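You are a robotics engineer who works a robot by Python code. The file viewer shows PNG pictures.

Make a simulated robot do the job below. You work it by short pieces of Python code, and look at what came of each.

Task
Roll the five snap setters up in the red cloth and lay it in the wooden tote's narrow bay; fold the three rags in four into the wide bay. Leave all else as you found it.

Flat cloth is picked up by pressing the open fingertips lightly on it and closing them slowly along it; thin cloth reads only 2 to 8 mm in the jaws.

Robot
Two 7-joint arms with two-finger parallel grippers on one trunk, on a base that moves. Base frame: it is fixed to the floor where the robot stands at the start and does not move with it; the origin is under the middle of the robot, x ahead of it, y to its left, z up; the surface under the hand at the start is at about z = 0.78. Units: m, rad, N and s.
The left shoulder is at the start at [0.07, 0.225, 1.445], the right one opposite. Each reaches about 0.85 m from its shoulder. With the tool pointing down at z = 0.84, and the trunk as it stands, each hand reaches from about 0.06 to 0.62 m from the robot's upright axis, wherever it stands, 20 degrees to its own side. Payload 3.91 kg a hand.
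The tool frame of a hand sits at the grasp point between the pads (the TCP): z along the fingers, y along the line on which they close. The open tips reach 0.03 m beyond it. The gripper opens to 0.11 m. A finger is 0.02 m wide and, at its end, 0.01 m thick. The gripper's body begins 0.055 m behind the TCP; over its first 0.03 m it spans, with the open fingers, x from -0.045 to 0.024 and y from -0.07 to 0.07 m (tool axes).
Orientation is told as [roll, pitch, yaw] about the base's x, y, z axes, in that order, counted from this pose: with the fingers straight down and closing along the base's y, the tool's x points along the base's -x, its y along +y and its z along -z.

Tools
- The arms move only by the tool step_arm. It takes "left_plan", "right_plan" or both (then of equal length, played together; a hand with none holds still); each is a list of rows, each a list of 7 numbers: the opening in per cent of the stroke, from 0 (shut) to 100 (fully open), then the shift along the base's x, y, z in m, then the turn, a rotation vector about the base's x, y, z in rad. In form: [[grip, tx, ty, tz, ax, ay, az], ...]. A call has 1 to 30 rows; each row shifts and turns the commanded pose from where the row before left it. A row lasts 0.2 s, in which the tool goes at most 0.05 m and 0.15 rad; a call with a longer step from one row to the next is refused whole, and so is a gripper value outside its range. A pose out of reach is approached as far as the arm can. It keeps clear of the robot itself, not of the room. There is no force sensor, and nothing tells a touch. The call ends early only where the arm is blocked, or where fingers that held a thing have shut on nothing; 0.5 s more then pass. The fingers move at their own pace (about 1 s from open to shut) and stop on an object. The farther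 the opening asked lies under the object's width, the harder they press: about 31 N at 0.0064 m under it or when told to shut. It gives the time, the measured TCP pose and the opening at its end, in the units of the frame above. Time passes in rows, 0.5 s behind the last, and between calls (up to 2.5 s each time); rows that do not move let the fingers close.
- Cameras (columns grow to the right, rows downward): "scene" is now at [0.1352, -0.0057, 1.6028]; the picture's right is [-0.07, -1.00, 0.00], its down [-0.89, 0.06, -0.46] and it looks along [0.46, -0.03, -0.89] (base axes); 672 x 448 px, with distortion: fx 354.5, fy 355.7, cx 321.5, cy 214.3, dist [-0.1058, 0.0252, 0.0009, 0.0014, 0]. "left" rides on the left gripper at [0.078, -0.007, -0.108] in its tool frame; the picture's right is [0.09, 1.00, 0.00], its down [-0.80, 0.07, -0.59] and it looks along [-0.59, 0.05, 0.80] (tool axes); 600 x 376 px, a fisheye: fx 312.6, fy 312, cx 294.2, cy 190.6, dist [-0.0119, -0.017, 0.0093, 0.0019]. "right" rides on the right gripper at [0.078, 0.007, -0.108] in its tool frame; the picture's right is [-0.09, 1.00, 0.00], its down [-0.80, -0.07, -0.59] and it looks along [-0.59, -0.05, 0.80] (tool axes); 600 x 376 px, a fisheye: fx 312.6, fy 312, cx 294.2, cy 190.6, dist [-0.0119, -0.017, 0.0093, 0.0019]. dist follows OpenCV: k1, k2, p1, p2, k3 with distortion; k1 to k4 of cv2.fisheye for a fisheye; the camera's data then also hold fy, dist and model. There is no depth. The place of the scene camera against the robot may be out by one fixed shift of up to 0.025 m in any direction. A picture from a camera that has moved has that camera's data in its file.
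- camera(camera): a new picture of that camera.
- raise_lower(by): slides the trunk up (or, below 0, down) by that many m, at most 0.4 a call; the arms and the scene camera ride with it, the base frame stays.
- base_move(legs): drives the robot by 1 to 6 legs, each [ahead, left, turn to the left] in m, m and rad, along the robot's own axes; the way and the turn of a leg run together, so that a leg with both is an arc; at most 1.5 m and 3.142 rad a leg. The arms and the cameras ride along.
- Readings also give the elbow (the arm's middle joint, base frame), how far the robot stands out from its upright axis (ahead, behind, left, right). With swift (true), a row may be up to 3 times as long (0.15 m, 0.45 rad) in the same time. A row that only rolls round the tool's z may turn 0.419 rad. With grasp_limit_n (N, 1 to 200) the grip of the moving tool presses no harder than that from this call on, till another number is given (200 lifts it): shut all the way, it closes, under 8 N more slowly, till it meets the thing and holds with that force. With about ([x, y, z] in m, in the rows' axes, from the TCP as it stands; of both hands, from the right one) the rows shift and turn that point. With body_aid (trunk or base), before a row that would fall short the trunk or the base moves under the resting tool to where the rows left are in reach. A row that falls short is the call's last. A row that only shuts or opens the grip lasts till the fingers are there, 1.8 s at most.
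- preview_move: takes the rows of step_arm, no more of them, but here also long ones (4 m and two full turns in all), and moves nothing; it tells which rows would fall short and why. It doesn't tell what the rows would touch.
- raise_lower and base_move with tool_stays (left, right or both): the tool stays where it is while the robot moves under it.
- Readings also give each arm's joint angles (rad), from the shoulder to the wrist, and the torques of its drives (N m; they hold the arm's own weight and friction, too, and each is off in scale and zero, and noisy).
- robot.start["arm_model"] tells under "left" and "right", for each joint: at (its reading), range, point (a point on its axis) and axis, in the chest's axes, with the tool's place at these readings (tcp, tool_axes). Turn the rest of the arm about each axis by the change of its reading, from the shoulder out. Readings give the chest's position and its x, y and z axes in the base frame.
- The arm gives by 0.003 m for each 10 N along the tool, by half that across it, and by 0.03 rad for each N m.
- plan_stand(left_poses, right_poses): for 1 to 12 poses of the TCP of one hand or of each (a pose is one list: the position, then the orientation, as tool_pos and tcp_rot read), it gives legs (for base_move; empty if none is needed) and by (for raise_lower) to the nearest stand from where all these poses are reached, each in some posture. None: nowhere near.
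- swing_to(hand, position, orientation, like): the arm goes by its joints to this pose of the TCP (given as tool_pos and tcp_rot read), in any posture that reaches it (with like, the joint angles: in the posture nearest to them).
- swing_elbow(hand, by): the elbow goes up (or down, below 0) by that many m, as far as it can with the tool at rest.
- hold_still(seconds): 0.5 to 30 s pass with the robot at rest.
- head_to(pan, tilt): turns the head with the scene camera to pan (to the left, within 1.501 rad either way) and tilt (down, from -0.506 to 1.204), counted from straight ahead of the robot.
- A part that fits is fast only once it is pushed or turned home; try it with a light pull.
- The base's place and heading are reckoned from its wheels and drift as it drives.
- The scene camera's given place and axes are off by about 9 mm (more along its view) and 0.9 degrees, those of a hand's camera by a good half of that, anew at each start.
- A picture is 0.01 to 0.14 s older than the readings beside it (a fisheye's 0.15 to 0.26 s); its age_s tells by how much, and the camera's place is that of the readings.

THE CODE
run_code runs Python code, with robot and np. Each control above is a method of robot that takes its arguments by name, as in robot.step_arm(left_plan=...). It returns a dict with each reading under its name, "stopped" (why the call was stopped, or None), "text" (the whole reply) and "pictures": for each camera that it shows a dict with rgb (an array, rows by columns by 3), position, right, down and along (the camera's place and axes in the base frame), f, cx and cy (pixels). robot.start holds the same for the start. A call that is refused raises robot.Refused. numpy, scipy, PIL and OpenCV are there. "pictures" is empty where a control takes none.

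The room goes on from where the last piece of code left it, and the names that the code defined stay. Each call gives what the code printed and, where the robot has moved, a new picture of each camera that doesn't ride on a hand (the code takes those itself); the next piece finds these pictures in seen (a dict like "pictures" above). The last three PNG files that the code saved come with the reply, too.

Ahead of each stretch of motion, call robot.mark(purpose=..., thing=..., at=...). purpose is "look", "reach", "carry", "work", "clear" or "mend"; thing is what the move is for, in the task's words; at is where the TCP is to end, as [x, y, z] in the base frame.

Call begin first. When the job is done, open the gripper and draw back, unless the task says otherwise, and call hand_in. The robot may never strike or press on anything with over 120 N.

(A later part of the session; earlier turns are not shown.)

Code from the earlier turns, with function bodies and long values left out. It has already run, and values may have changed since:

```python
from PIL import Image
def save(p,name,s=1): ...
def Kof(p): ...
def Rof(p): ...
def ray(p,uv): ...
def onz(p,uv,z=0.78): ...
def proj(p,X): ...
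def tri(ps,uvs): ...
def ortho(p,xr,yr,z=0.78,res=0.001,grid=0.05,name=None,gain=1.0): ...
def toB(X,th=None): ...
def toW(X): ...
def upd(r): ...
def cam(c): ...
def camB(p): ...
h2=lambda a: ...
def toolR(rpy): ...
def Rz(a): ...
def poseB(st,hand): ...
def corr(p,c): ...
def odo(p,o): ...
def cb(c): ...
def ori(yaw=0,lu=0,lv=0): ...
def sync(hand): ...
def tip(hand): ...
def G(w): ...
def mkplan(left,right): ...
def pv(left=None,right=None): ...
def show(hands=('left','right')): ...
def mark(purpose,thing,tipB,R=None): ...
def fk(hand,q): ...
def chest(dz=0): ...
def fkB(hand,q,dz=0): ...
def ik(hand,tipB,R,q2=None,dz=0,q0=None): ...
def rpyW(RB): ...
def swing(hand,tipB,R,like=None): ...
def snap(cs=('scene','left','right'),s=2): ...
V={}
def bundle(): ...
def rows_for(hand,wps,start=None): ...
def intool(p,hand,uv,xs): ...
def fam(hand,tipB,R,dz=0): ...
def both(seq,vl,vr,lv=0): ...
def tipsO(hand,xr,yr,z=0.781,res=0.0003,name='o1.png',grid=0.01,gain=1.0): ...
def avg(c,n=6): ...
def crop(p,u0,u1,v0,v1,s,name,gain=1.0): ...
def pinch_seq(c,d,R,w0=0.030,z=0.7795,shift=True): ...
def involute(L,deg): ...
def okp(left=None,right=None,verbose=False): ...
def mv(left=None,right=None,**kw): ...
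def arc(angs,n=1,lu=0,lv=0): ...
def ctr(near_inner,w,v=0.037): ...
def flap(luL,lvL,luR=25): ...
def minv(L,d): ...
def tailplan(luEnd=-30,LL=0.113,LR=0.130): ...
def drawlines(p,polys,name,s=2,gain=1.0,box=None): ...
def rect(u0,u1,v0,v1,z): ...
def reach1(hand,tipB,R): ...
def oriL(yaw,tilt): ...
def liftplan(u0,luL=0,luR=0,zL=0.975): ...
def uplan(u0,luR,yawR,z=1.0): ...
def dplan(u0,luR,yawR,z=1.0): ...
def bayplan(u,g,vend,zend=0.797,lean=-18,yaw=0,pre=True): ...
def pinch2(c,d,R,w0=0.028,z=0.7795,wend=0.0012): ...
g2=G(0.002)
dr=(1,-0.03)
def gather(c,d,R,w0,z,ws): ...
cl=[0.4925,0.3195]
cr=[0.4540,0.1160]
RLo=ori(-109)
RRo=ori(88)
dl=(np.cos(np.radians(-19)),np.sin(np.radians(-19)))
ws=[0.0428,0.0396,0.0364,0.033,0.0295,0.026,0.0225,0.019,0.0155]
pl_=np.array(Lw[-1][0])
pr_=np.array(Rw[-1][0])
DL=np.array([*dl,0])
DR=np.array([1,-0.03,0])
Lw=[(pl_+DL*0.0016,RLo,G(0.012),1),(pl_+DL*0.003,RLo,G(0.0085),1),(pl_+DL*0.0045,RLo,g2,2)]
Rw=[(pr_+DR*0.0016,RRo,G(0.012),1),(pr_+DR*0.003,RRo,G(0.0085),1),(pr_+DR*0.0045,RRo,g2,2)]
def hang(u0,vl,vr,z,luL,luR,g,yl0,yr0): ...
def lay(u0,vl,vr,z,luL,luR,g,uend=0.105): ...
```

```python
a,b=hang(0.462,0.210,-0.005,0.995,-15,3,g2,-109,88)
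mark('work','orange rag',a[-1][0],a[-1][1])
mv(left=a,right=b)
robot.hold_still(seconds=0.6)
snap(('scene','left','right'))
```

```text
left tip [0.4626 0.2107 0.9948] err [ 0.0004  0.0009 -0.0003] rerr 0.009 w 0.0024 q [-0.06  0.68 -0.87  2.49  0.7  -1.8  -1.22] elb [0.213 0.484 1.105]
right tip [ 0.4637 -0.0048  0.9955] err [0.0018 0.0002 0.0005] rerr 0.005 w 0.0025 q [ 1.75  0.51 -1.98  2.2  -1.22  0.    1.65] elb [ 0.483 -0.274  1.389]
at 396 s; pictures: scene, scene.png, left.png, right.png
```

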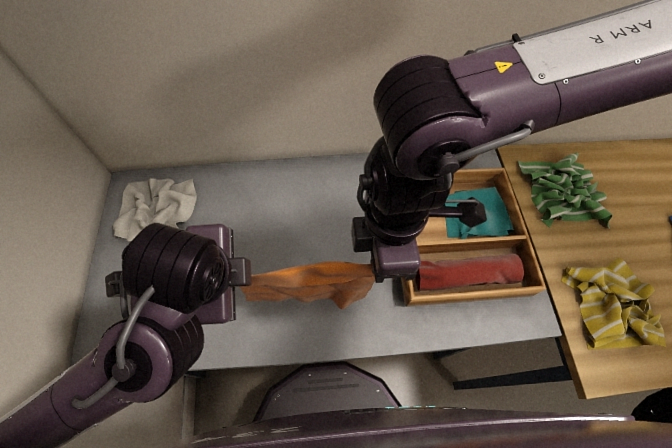

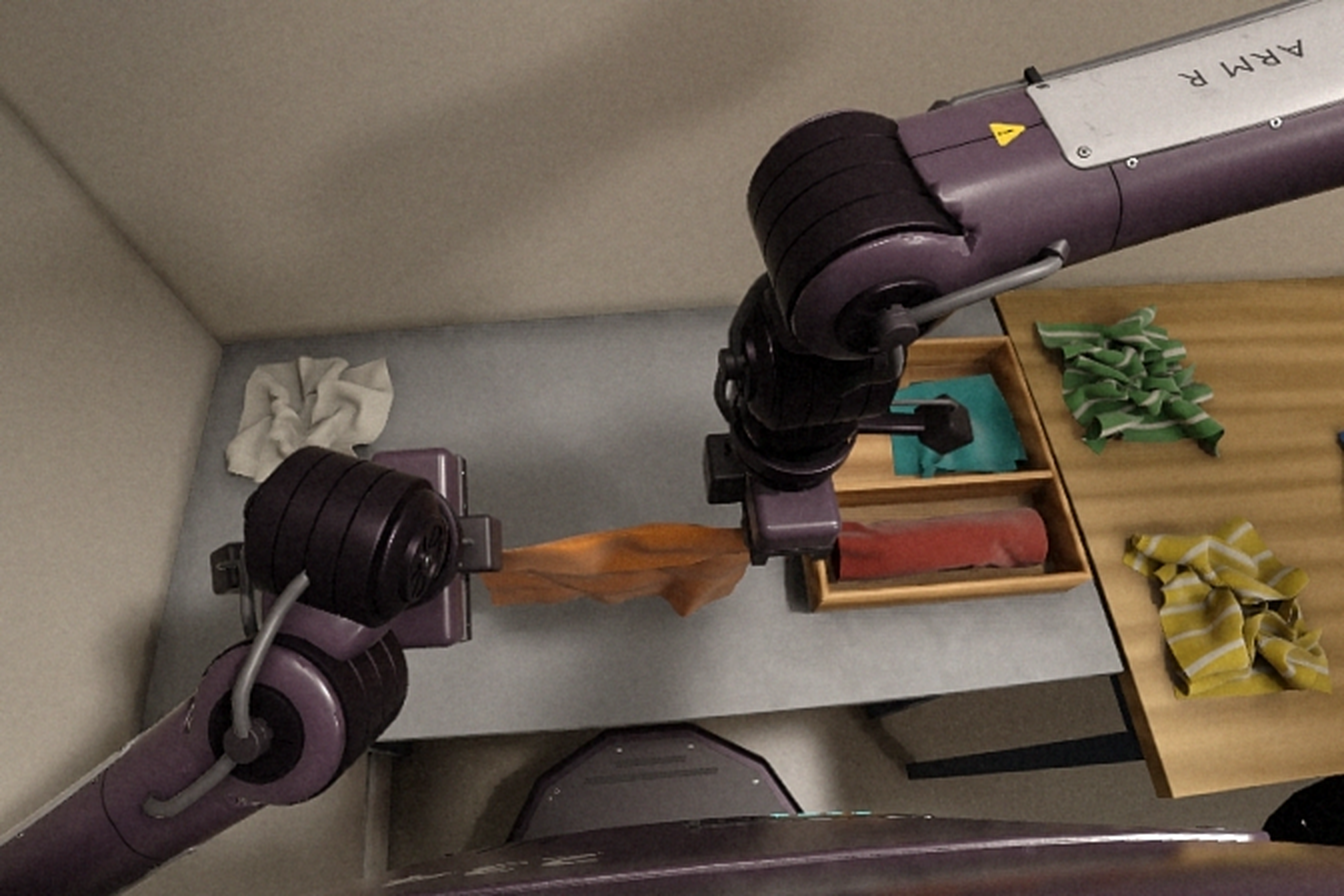

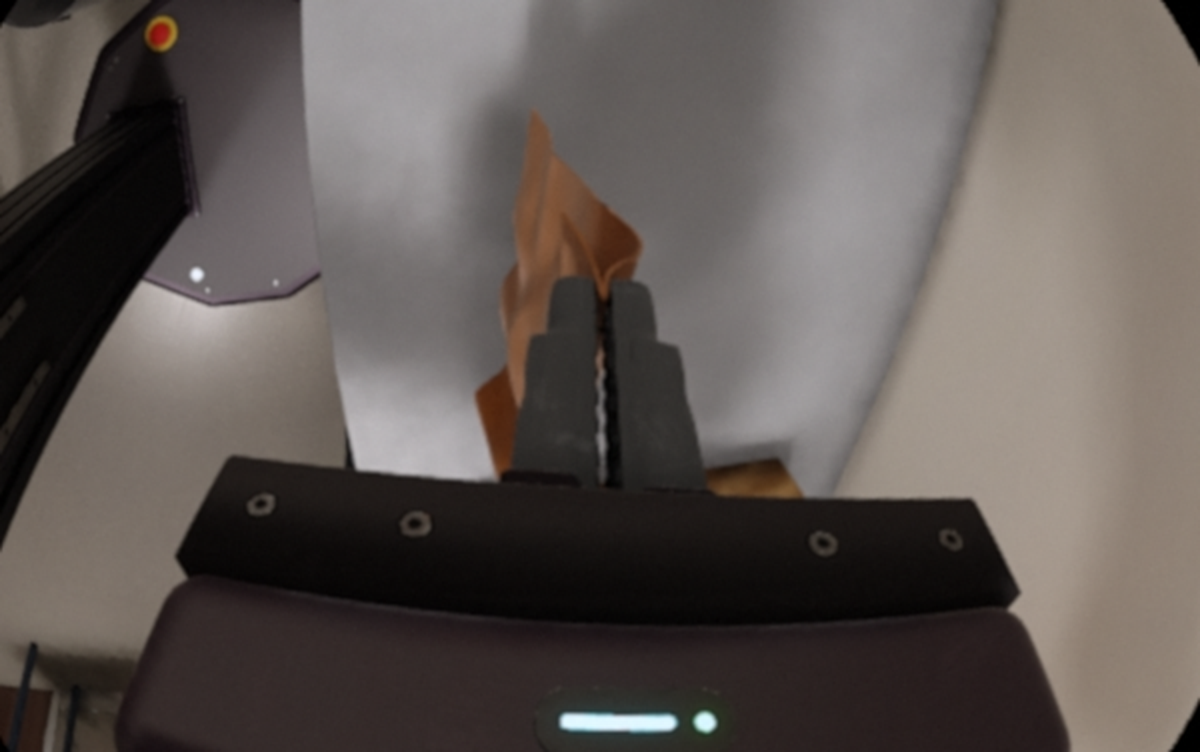

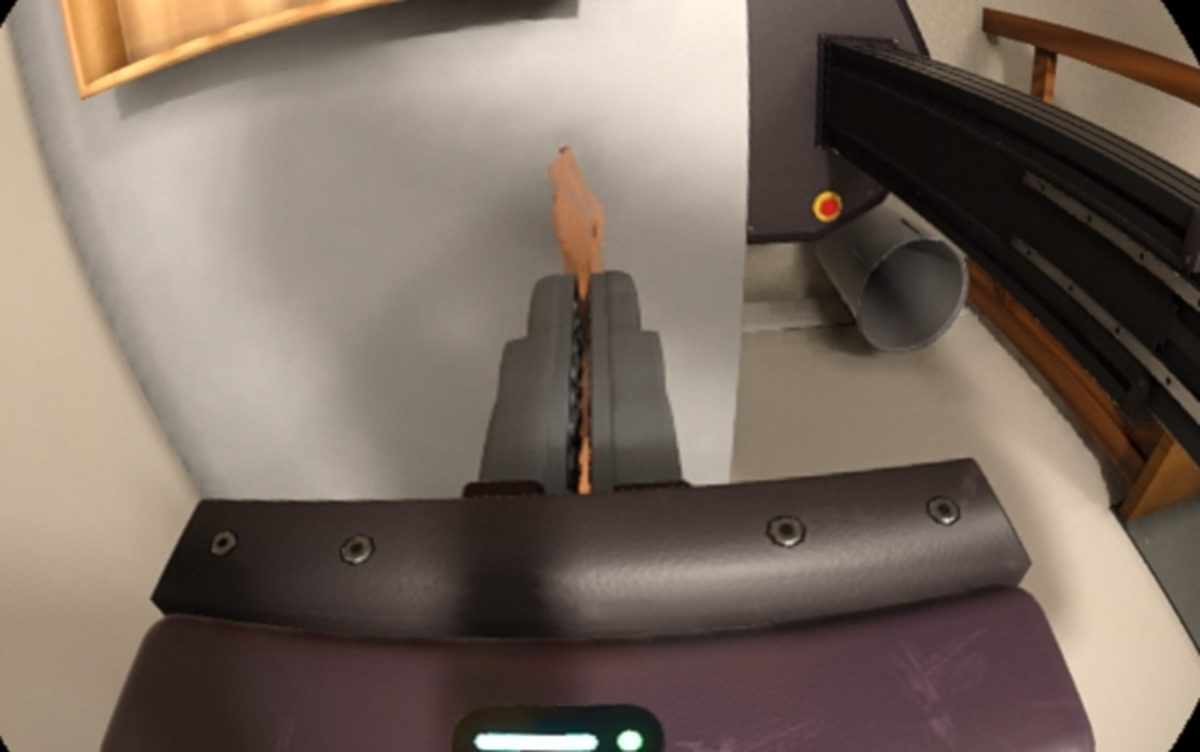

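```python
V['scene']=avg('scene',6);V['left']=avg('left',3);V['right']=avg('right',4)
crop(V['scene'],235,390,245,320,8,'c1.png',1.9)
crop(V['right'],255,325,60,160,9,'c2.png',1.3)
crop(V['left'],225,335,45,245,4,'c3.png',1.6)
print(tri([V['scene'],V['left']],[h2((492,603)),h2((533,110))]))
print(tri([V['scene'],V['left']],[h2((685,616)),h2((476,393))]))
```

```text
(array([0.475 , 0.2259, 0.8192]), [0.0012, 0.0012])
(array([0.4487, 0.0412, 0.8069]), [0.0014, 0.0014])
at 396 s; pictures: c1.png, c2.png, c3.png
```

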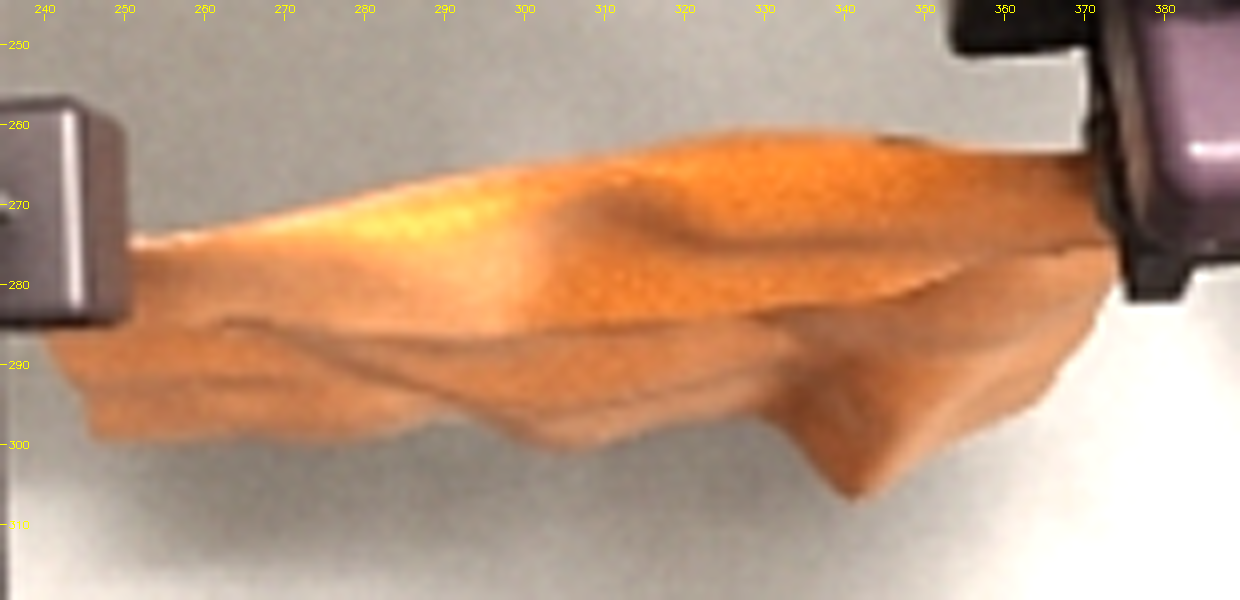

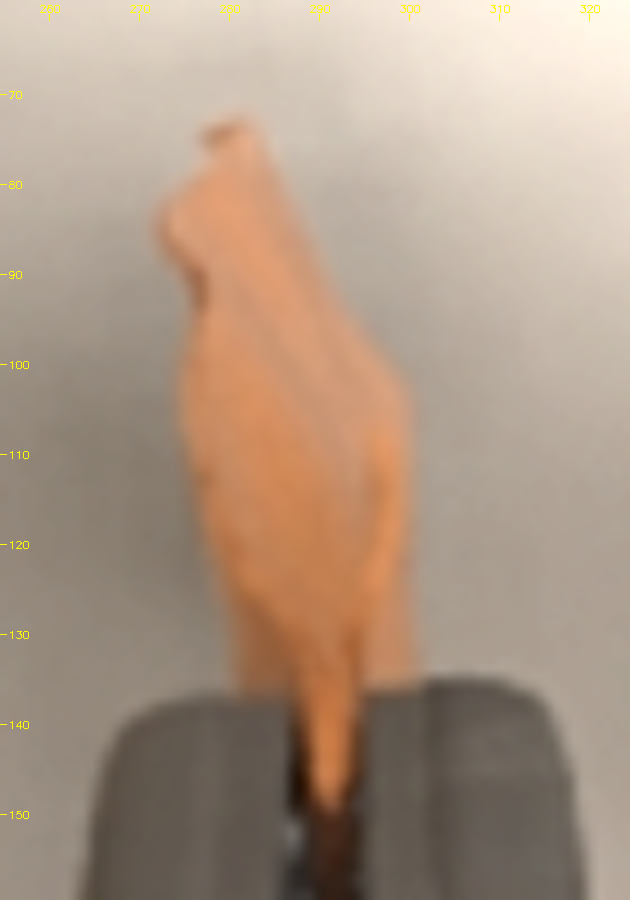

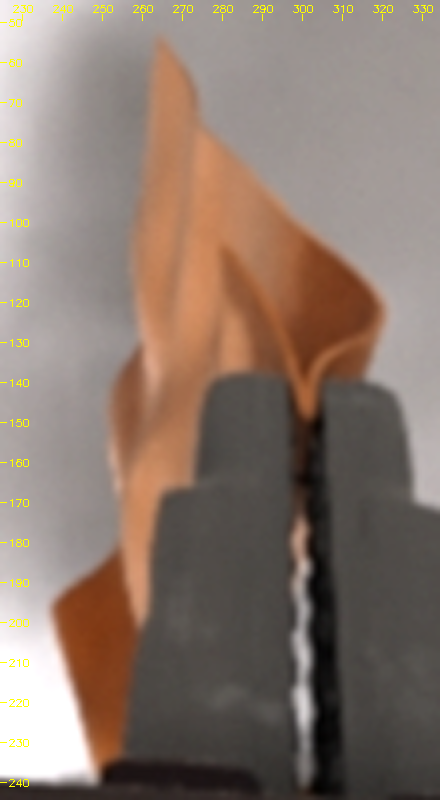

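```python
c,d=lay(0.462,0.211,-0.006,0.985,-15,3,g2,uend=0.108)
mark('work','orange rag',c[-1][0],c[-1][1])
mv(left=c,right=d)
robot.hold_still(seconds=0.5)
V['left']=avg('left',3);V['right']=avg('right',3);V['scene']=avg('scene',4)
a=tipsO('left',(0.45,0.67),(0.06,0.28),z=0.782,res=0.0003,name='o1.png',gain=1.3)
b=tipsO('right',(0.45,0.67),(-0.08,0.14),z=0.782,res=0.0003,name='o2.png',gain=1.1)
c=ortho(V['scene'],(0.45,0.68),(-0.06,0.26),z=0.783,res=0.0003,grid=0.01,name='o3.png',gain=1.5)
```

```text
left tip [0.5707 0.2119 0.8103] err [0.0003 0.0011 0.0003] rerr 0.012 w 0.0024 q [-0.08 -0.   -0.38  1.65  0.66 -1.48 -1.86] elb [0.211 0.298 1.048]
right tip [ 0.571  -0.0064  0.8109] err [ 0.0012 -0.0004  0.0009] rerr 0.006 w 0.0025 q [ 1.39  0.3  -2.18  1.48 -0.91 -0.1   1.2 ] elb [ 0.5   -0.217  1.285]
at 400 s; pictures: scene, o1.png, o2.png, o3.png
```

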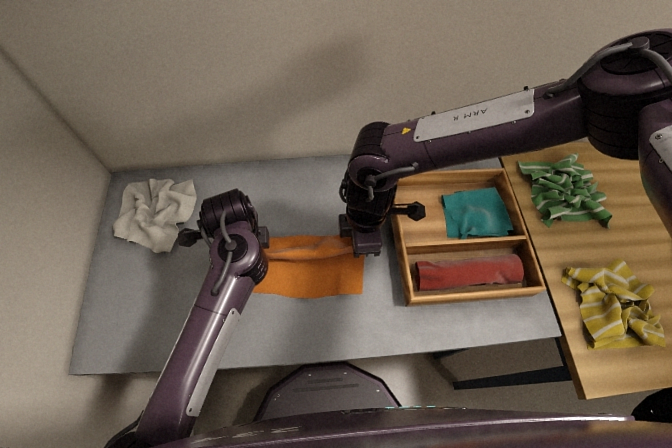

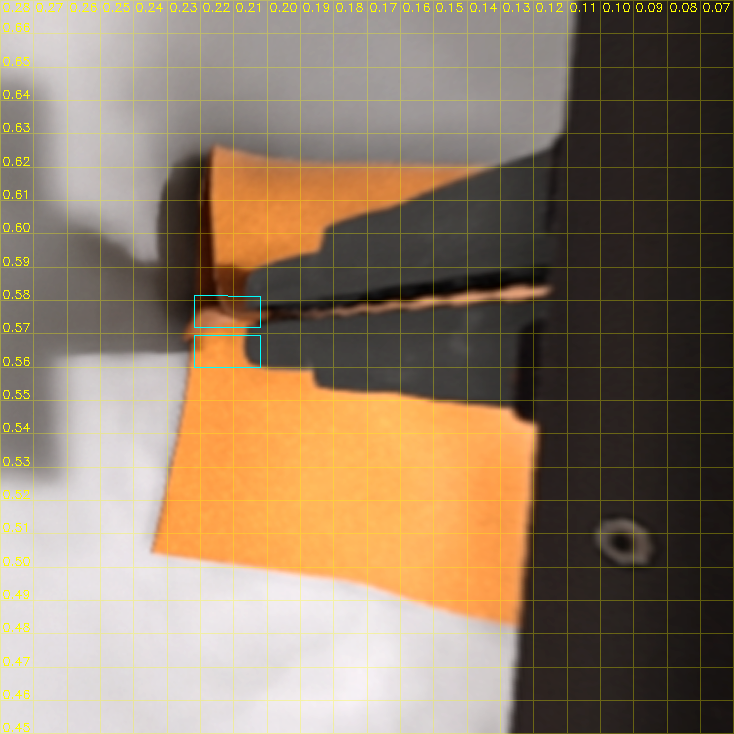

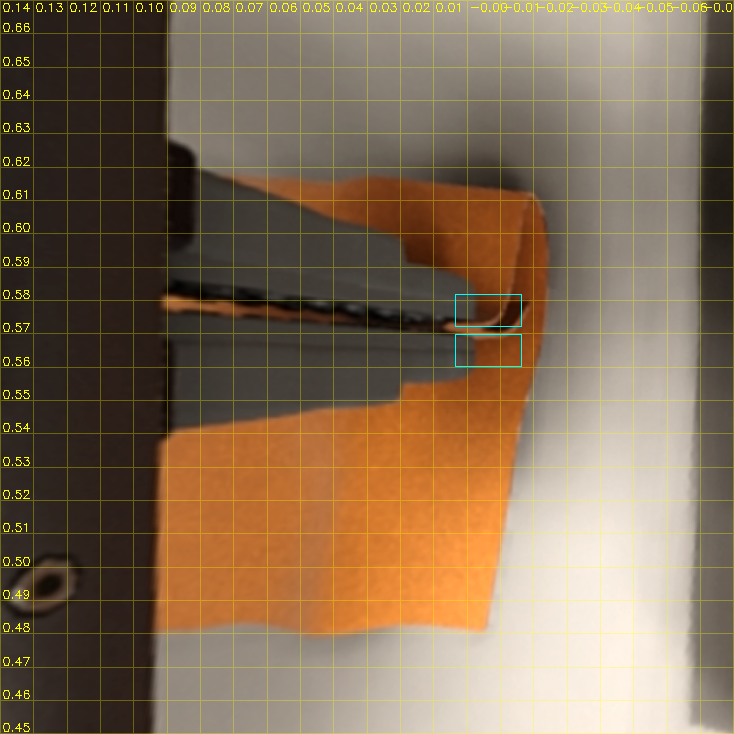

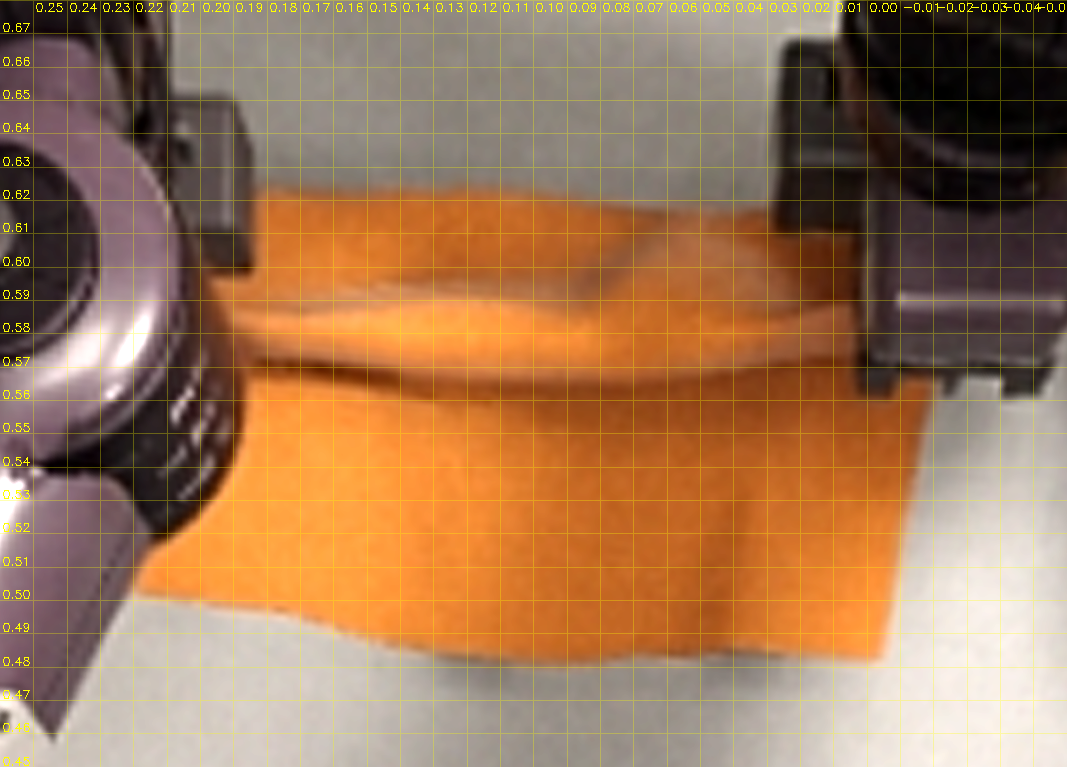

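```python
crop(V['left'],250,400,100,250,6,'c1.png',1.4)
crop(V['right'],220,360,100,250,6,'c2.png',1.3)
crop(avg('scene',8),255,375,228,305,9,'c3.png',1.6)
```

```text
at 400 s; pictures: c1.png, c2.png, c3.png
```

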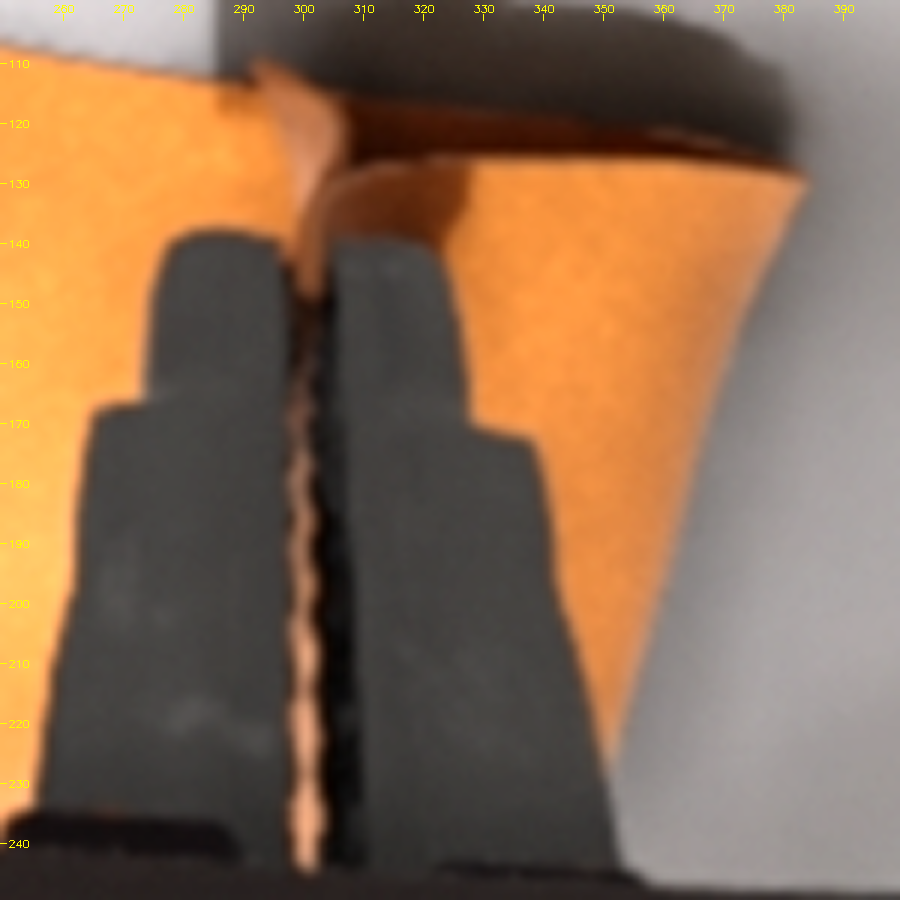

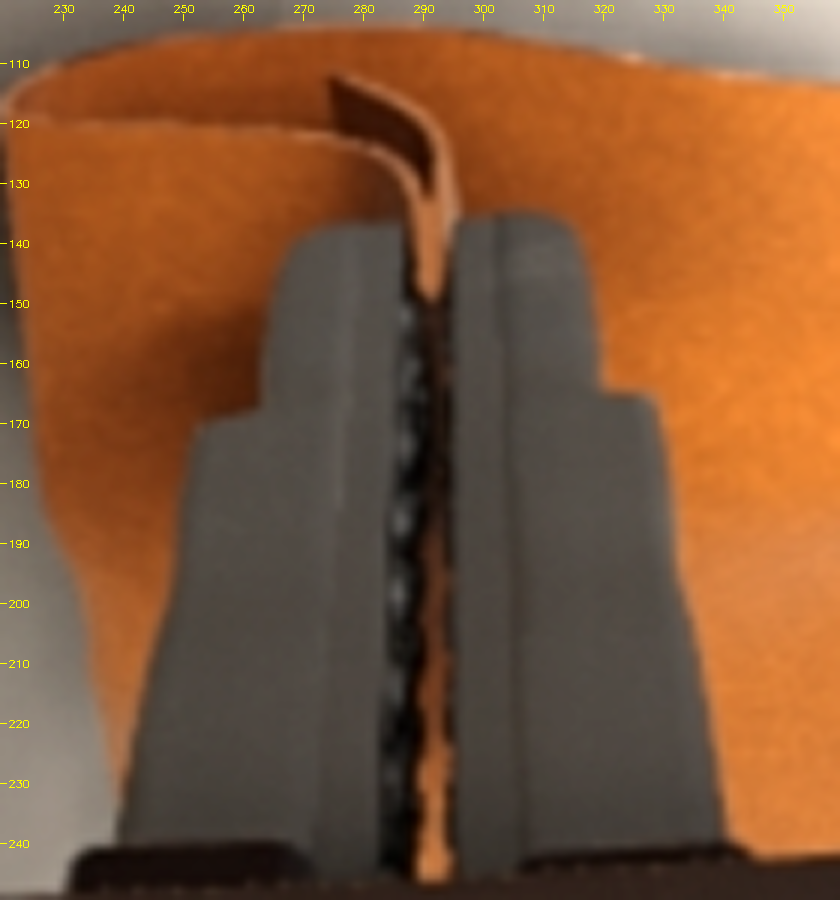

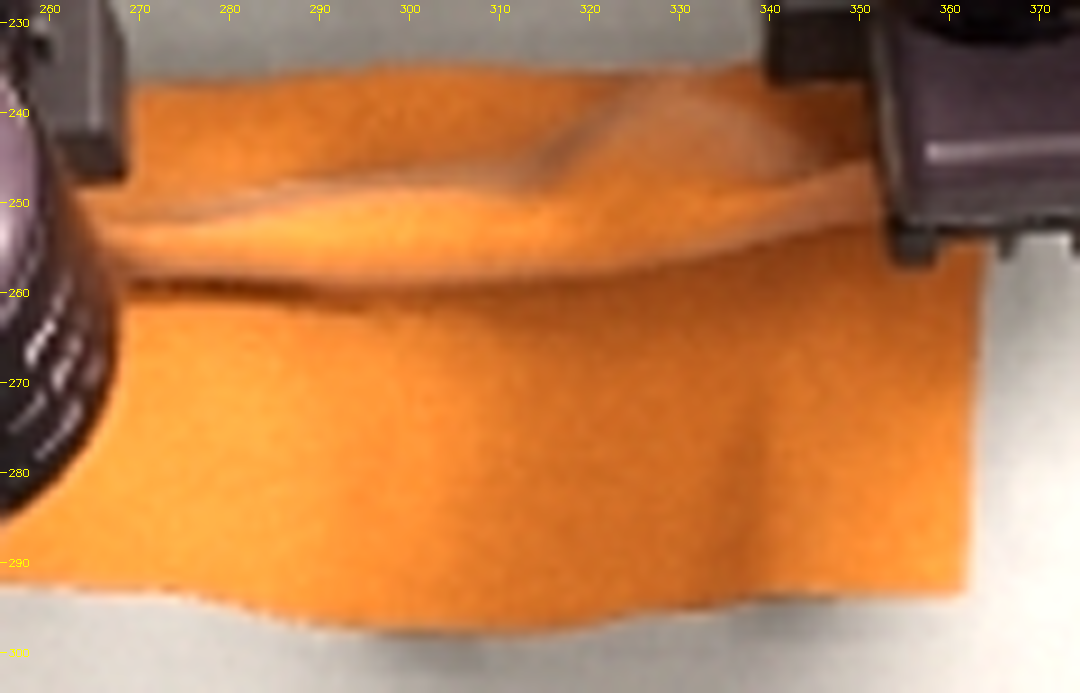

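```python
Lw=[];Rw=[]
for du,z,lu,n in[(-0.005,0.834,5,2),(-0.038,0.832,10,2),(-0.024,0.809,10,2),(-0.008,0.793,5,1),(0,0.7855,0,2)]:
    Lw.append(([0.558+du,0.2205,z],ori(-93,lu),g2,n));Rw.append(([0.544+du,0.005,z],ori(87,lu),g2,n))
mv(left=Lw,right=Rw)
V['left']=avg('left',3);V['right']=avg('right',3);V['scene']=avg('scene',4)
a=tipsO('left',(0.45,0.67),(0.06,0.28),z=0.782,res=0.0003,name='o1.png',gain=1.3)
b=tipsO('right',(0.45,0.67),(-0.08,0.14),z=0.782,res=0.0003,name='o2.png',gain=1.1)
c=ortho(V['scene'],(0.45,0.68),(-0.06,0.26),z=0.783,res=0.0003,grid=0.01,name='o3.png',gain=1.5)
```

```text
left tip [0.5579 0.222  0.7858] err [-0.0002  0.0016  0.0003] rerr 0.007 w 0.0024 q [-0.07 -0.02 -0.32  1.57  0.6  -1.5  -1.9 ] elb [0.213 0.292 1.048]
right tip [0.545  0.0045 0.7867] err [ 0.0012 -0.0005  0.0012] rerr 0.007 w 0.0025 q [ 1.32  0.28 -2.18  1.49 -0.87 -0.18  1.28] elb [ 0.496 -0.211  1.265]
at 402 s; pictures: scene, o1.png, o2.png, o3.png
```

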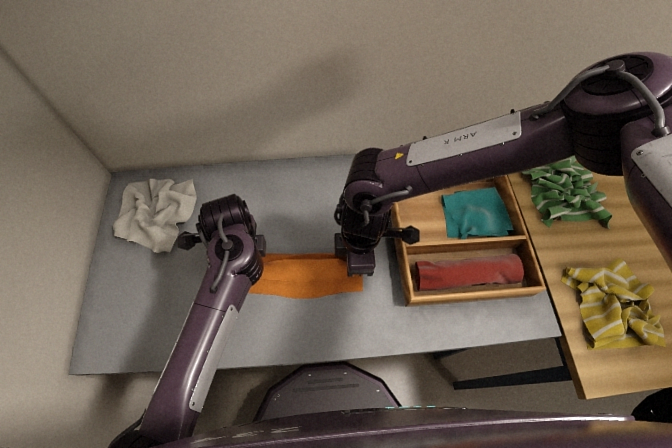

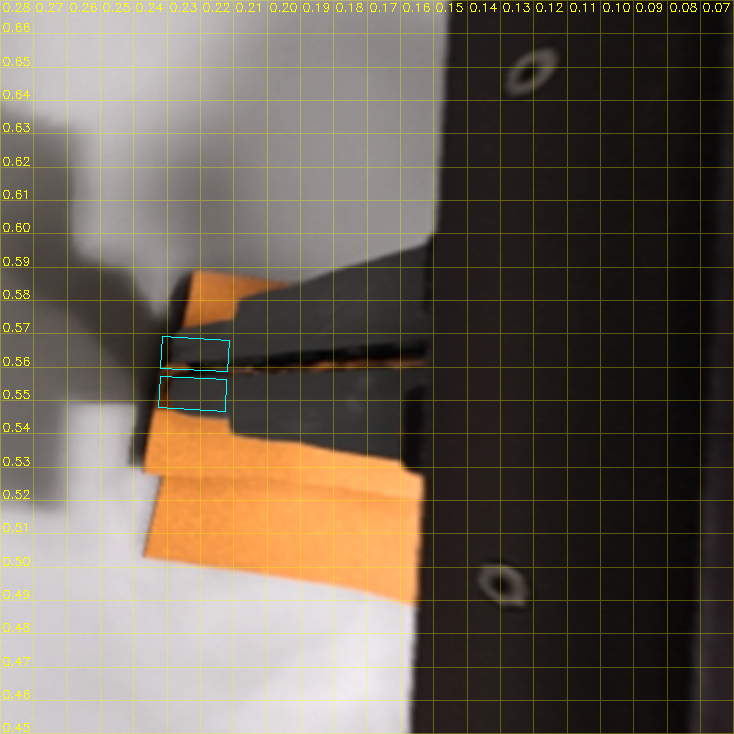

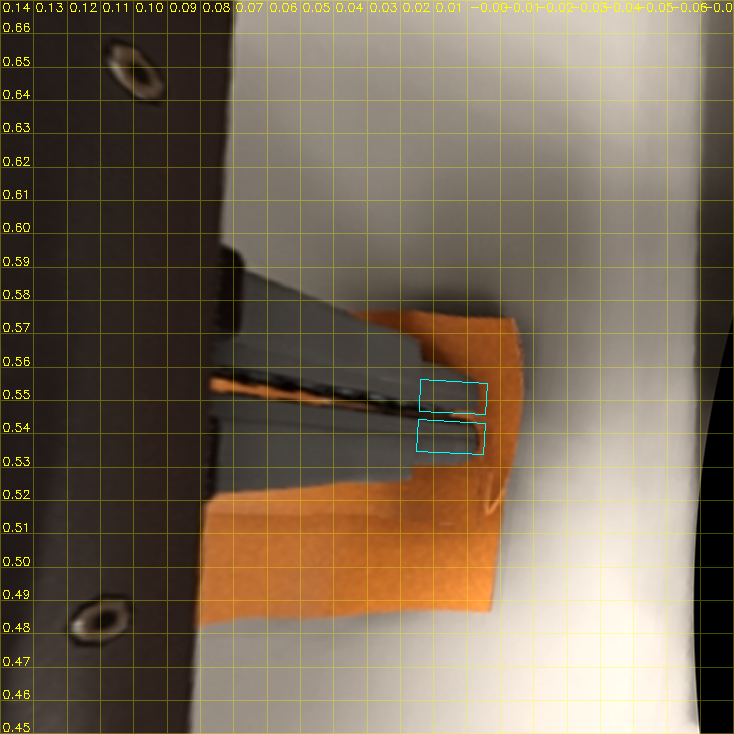

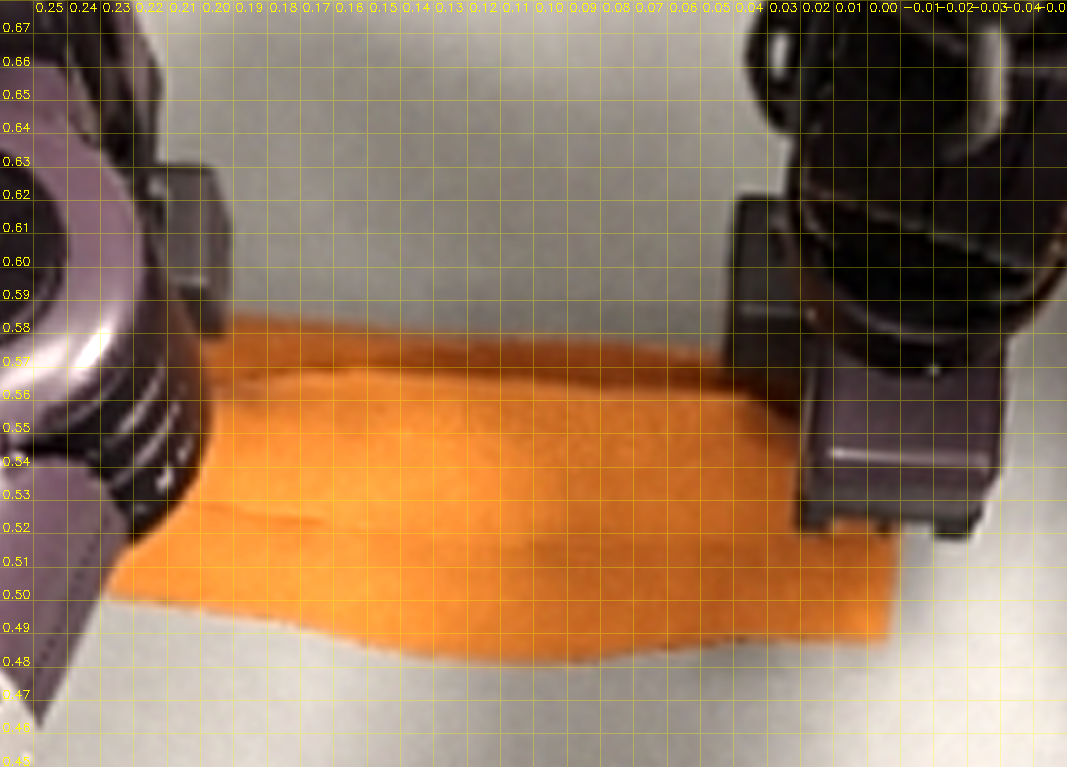

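```python
Lw=[];Rw=[]
for u,z,lu,n in[(0.555,0.81,0,1),(0.585,0.845,-2,2),(0.615,0.856,-4,2),(0.588,0.842,2,2),(0.557,0.83,8,2),(0.568,0.808,8,1),(0.583,0.791,4,2),(0.562,0.789,3,2),(0.543,0.7868,0,2)]:
    Lw.append(([u+0.012,0.2205,z],ori(-93,lu),g2,n));Rw.append(([u,0.005,z],ori(87,lu),g2,n))
mark('mend','orange rag',Lw[-1][0],Lw[-1][1])
mv(left=Lw,right=Rw)
V['left']=avg('left',3);V['right']=avg('right',3);V['scene']=avg('scene',4)
a=tipsO('left',(0.45,0.67),(0.06,0.28),z=0.782,res=0.0003,name='o1.png',gain=1.3)
b=tipsO('right',(0.45,0.67),(-0.08,0.14),z=0.782,res=0.0003,name='o2.png',gain=1.1)
c=ortho(V['scene'],(0.45,0.68),(-0.06,0.26),z=0.783,res=0.0003,grid=0.01,name='o3.png',gain=1.5)
```

```text
left tip [0.5546 0.2213 0.7878] err [-0.0004  0.001   0.001 ] rerr 0.006 w 0.0024 q [-0.07 -0.02 -0.33  1.58  0.62 -1.5  -1.92] elb [0.212 0.294 1.048]
right tip [0.5441 0.0048 0.7891] err [ 0.0012 -0.0003  0.0023] rerr 0.006 w 0.0024 q [ 1.31  0.3  -2.16  1.5  -0.89 -0.2   1.26] elb [ 0.495 -0.215  1.263]
at 406 s; pictures: scene, o1.png, o2.png, o3.png
```

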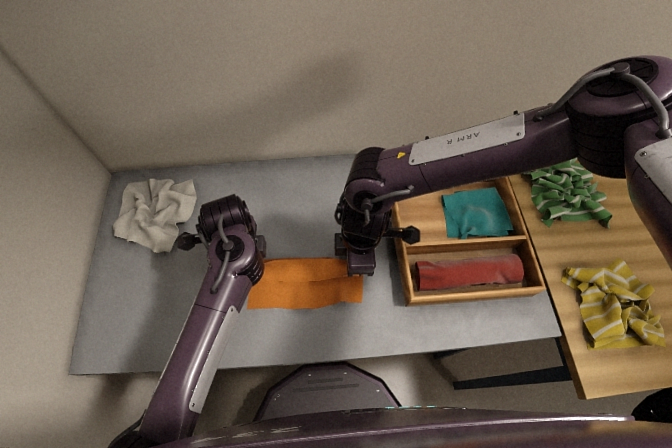

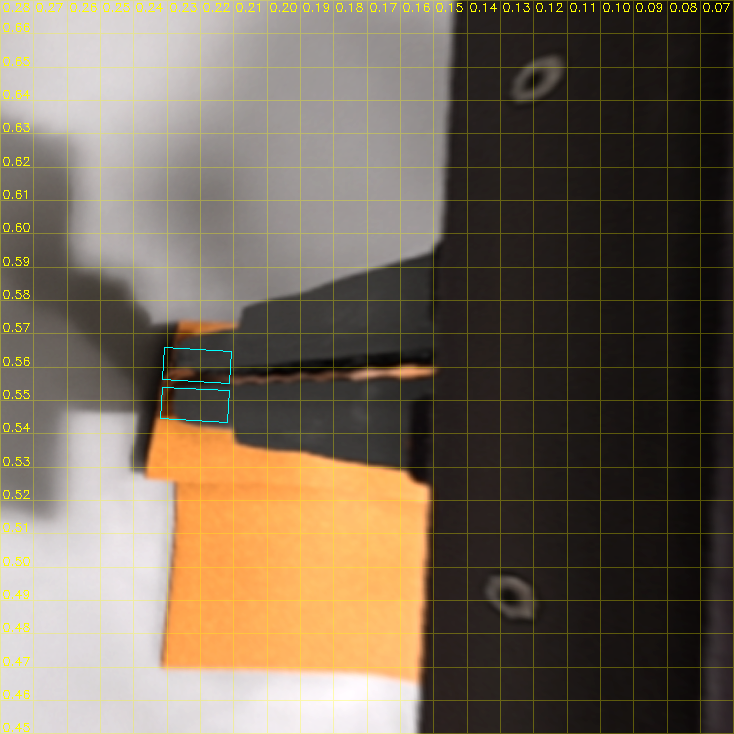

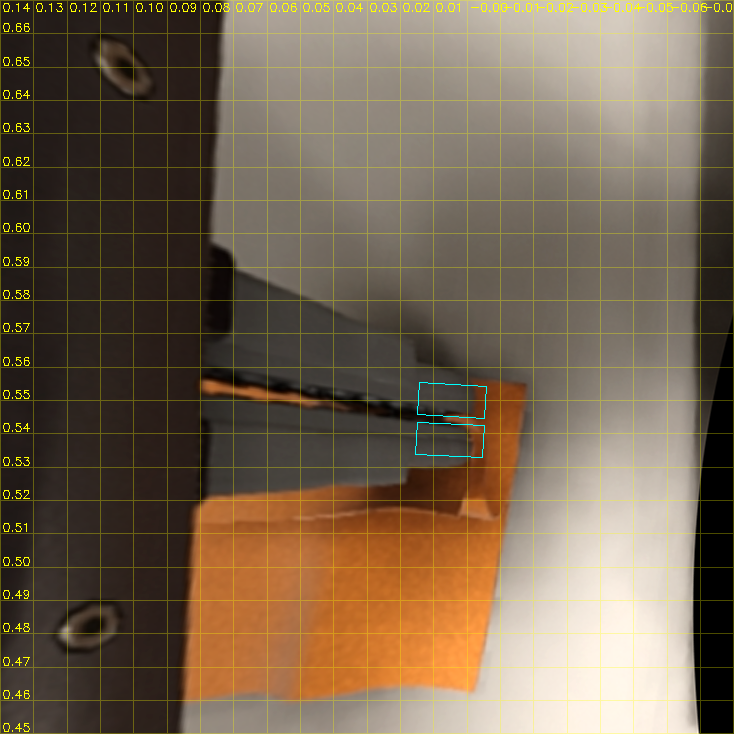

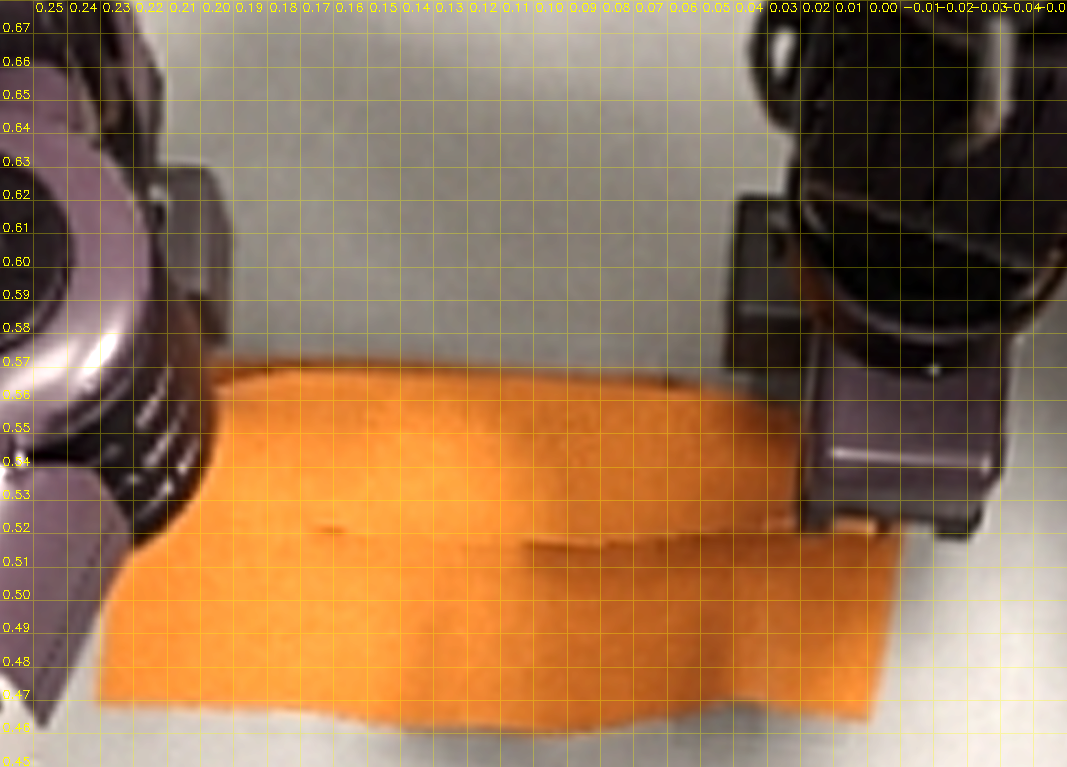

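```python
import inspect
snap(('scene','left','right'))
print({k:(tip(k)) for k in ('left','right')})
```

```text
{'left': array([0.5546, 0.2213, 0.7878]), 'right': array([0.5441, 0.0048, 0.7891])}
at 406 s; pictures: scene.png, left.png, right.png
```

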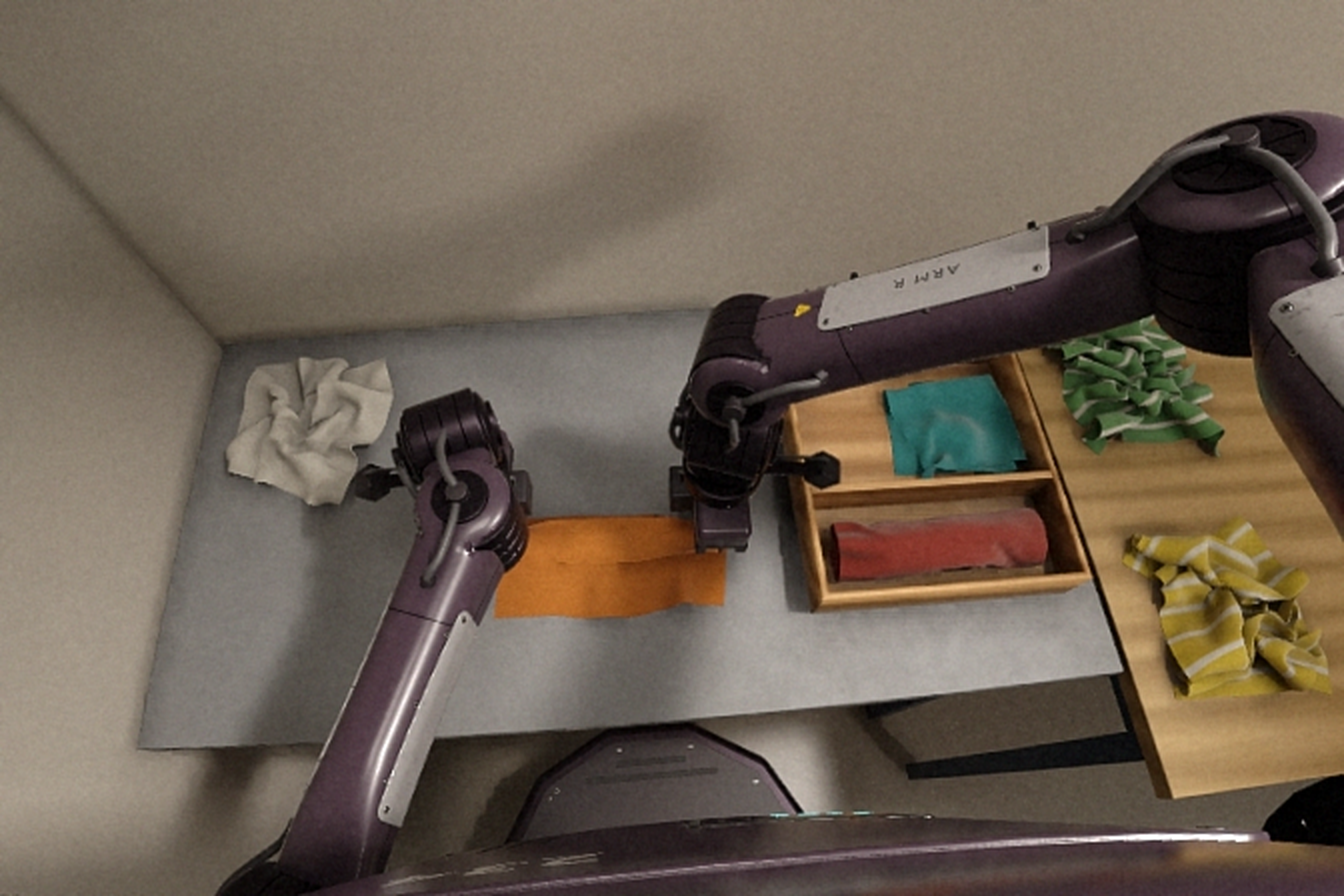

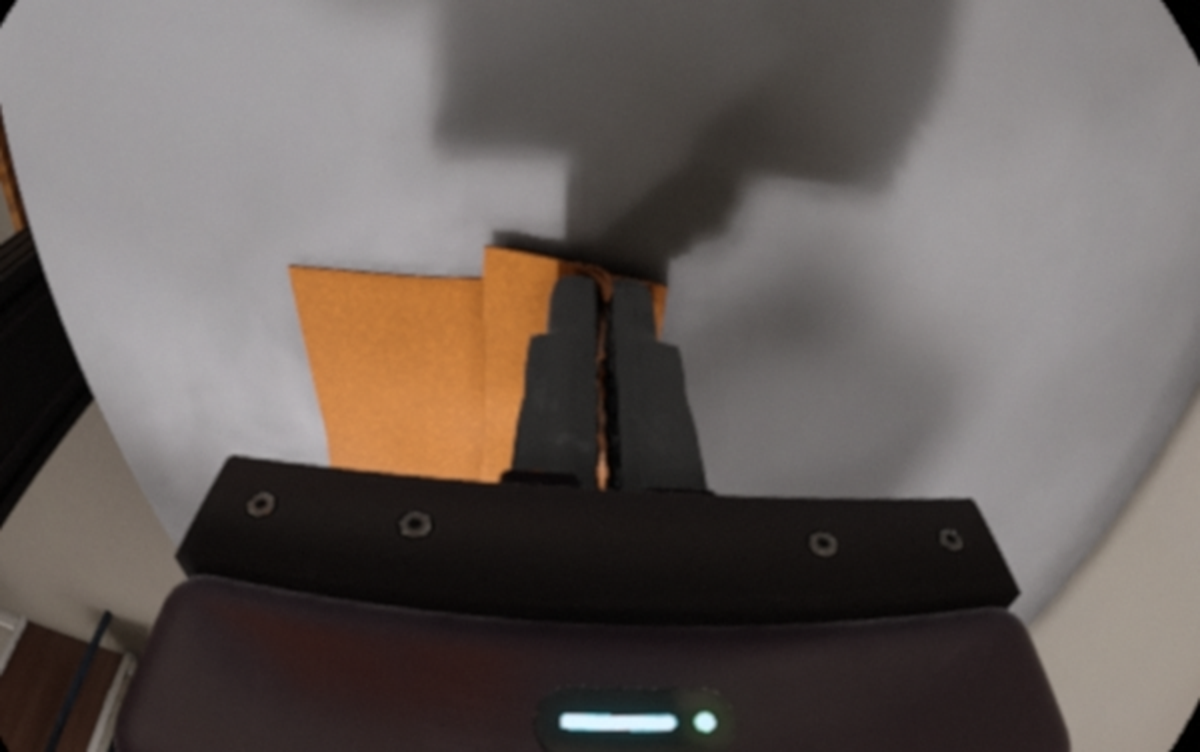

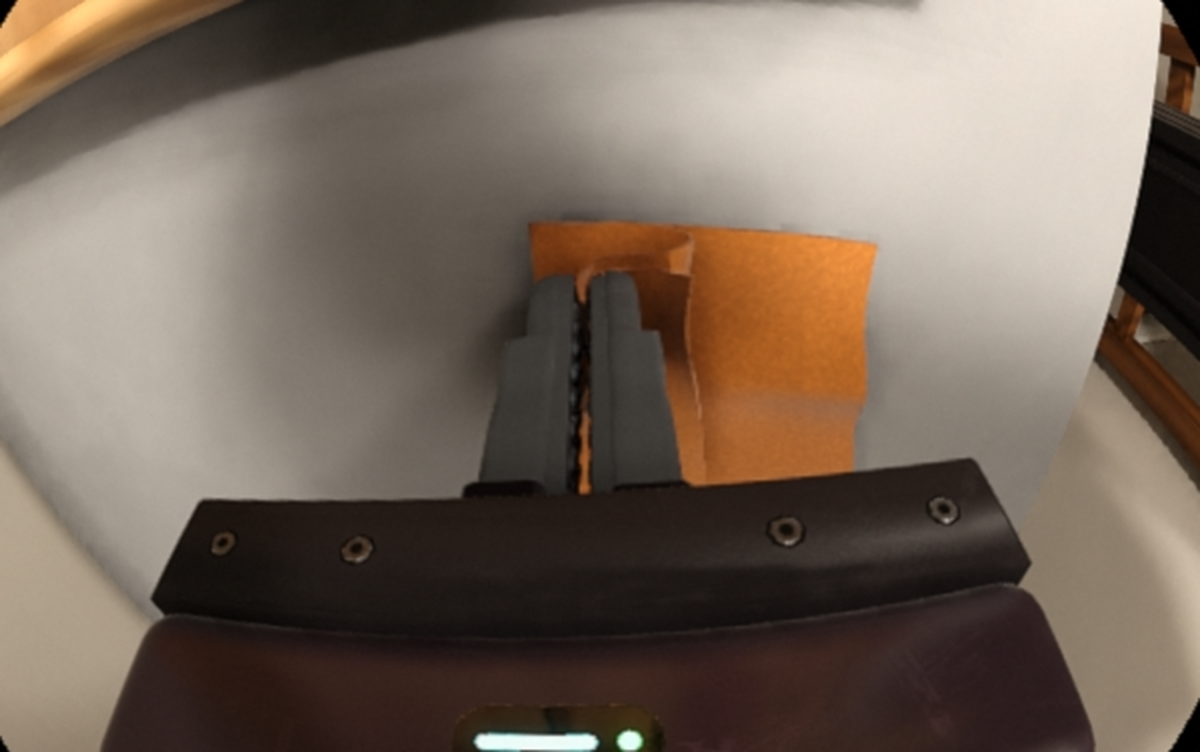

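```python
a=tipsO('left',(0.44,0.62),(0.16,0.28),z=0.781,res=0.0003,name=None)
b=tipsO('right',(0.44,0.62),(-0.05,0.07),z=0.781,res=0.0003,name=None)
Image.fromarray(np.hstack([a,b])).save('o1.png')
ortho(avg('scene',4),(0.40,0.66),(-0.08,0.30),z=0.781,res=0.0005,grid=0.02,name='o2.png');
```

```text
at 406 s; pictures: o1.png, o2.png
```

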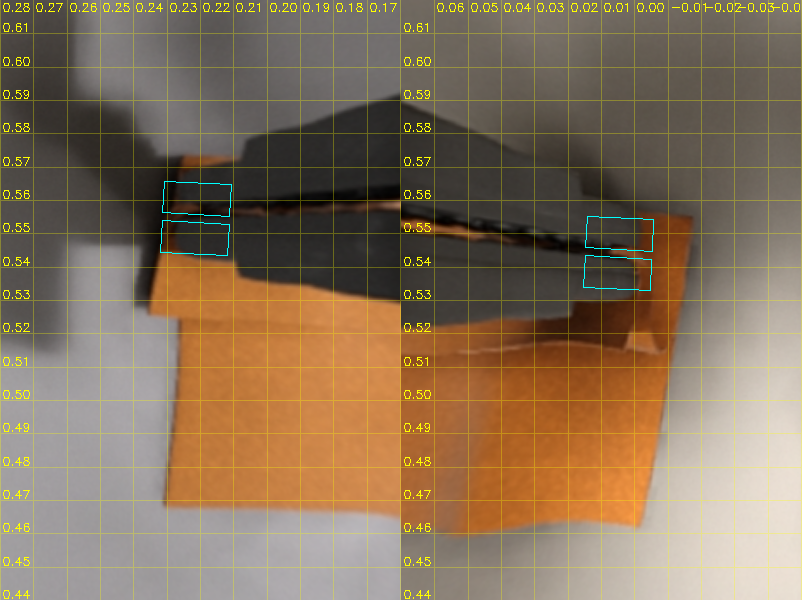

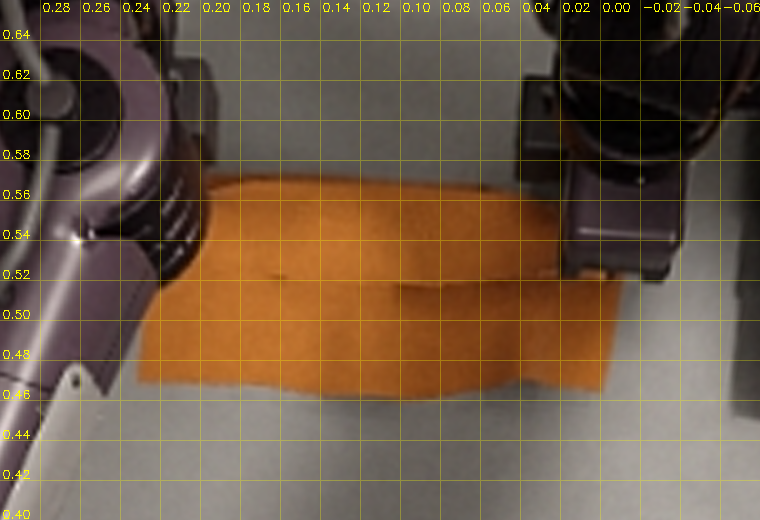

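```python
g=g2
mark('mend','orange rag',[0.607,-0.006,0.835],ori(87,8))
L=[([0.566,0.219,0.806],ori(-93,2),g,1),([0.595,0.214,0.828],ori(-93,5),g,2),([0.620,0.210,0.836],ori(-93,8),g,2)]
R=[([0.555,0.003,0.807],ori(87,2),g,1),([0.583,-0.002,0.828],ori(87,5),g,2),([0.607,-0.006,0.836],ori(87,8),g,2)]
mv(left=L,right=R)
snap(('scene','left','right'))
```

```text
left tip [0.6208 0.2109 0.8365] err [0.0006 0.001  0.0005] rerr 0.010 w 0.0024 q [ 0.24 -0.03 -0.34  1.38  0.57 -1.75 -1.86] elb [0.302 0.29  1.062]
right tip [ 0.6087 -0.0068  0.8368] err [ 0.0017 -0.0008  0.0008] rerr 0.001 w 0.0024 q [ 1.41  0.24 -2.12  1.27 -1.03  0.13  1.13] elb [ 0.506 -0.199  1.292]
at 408 s; pictures: scene, scene.png, left.png, right.png
```

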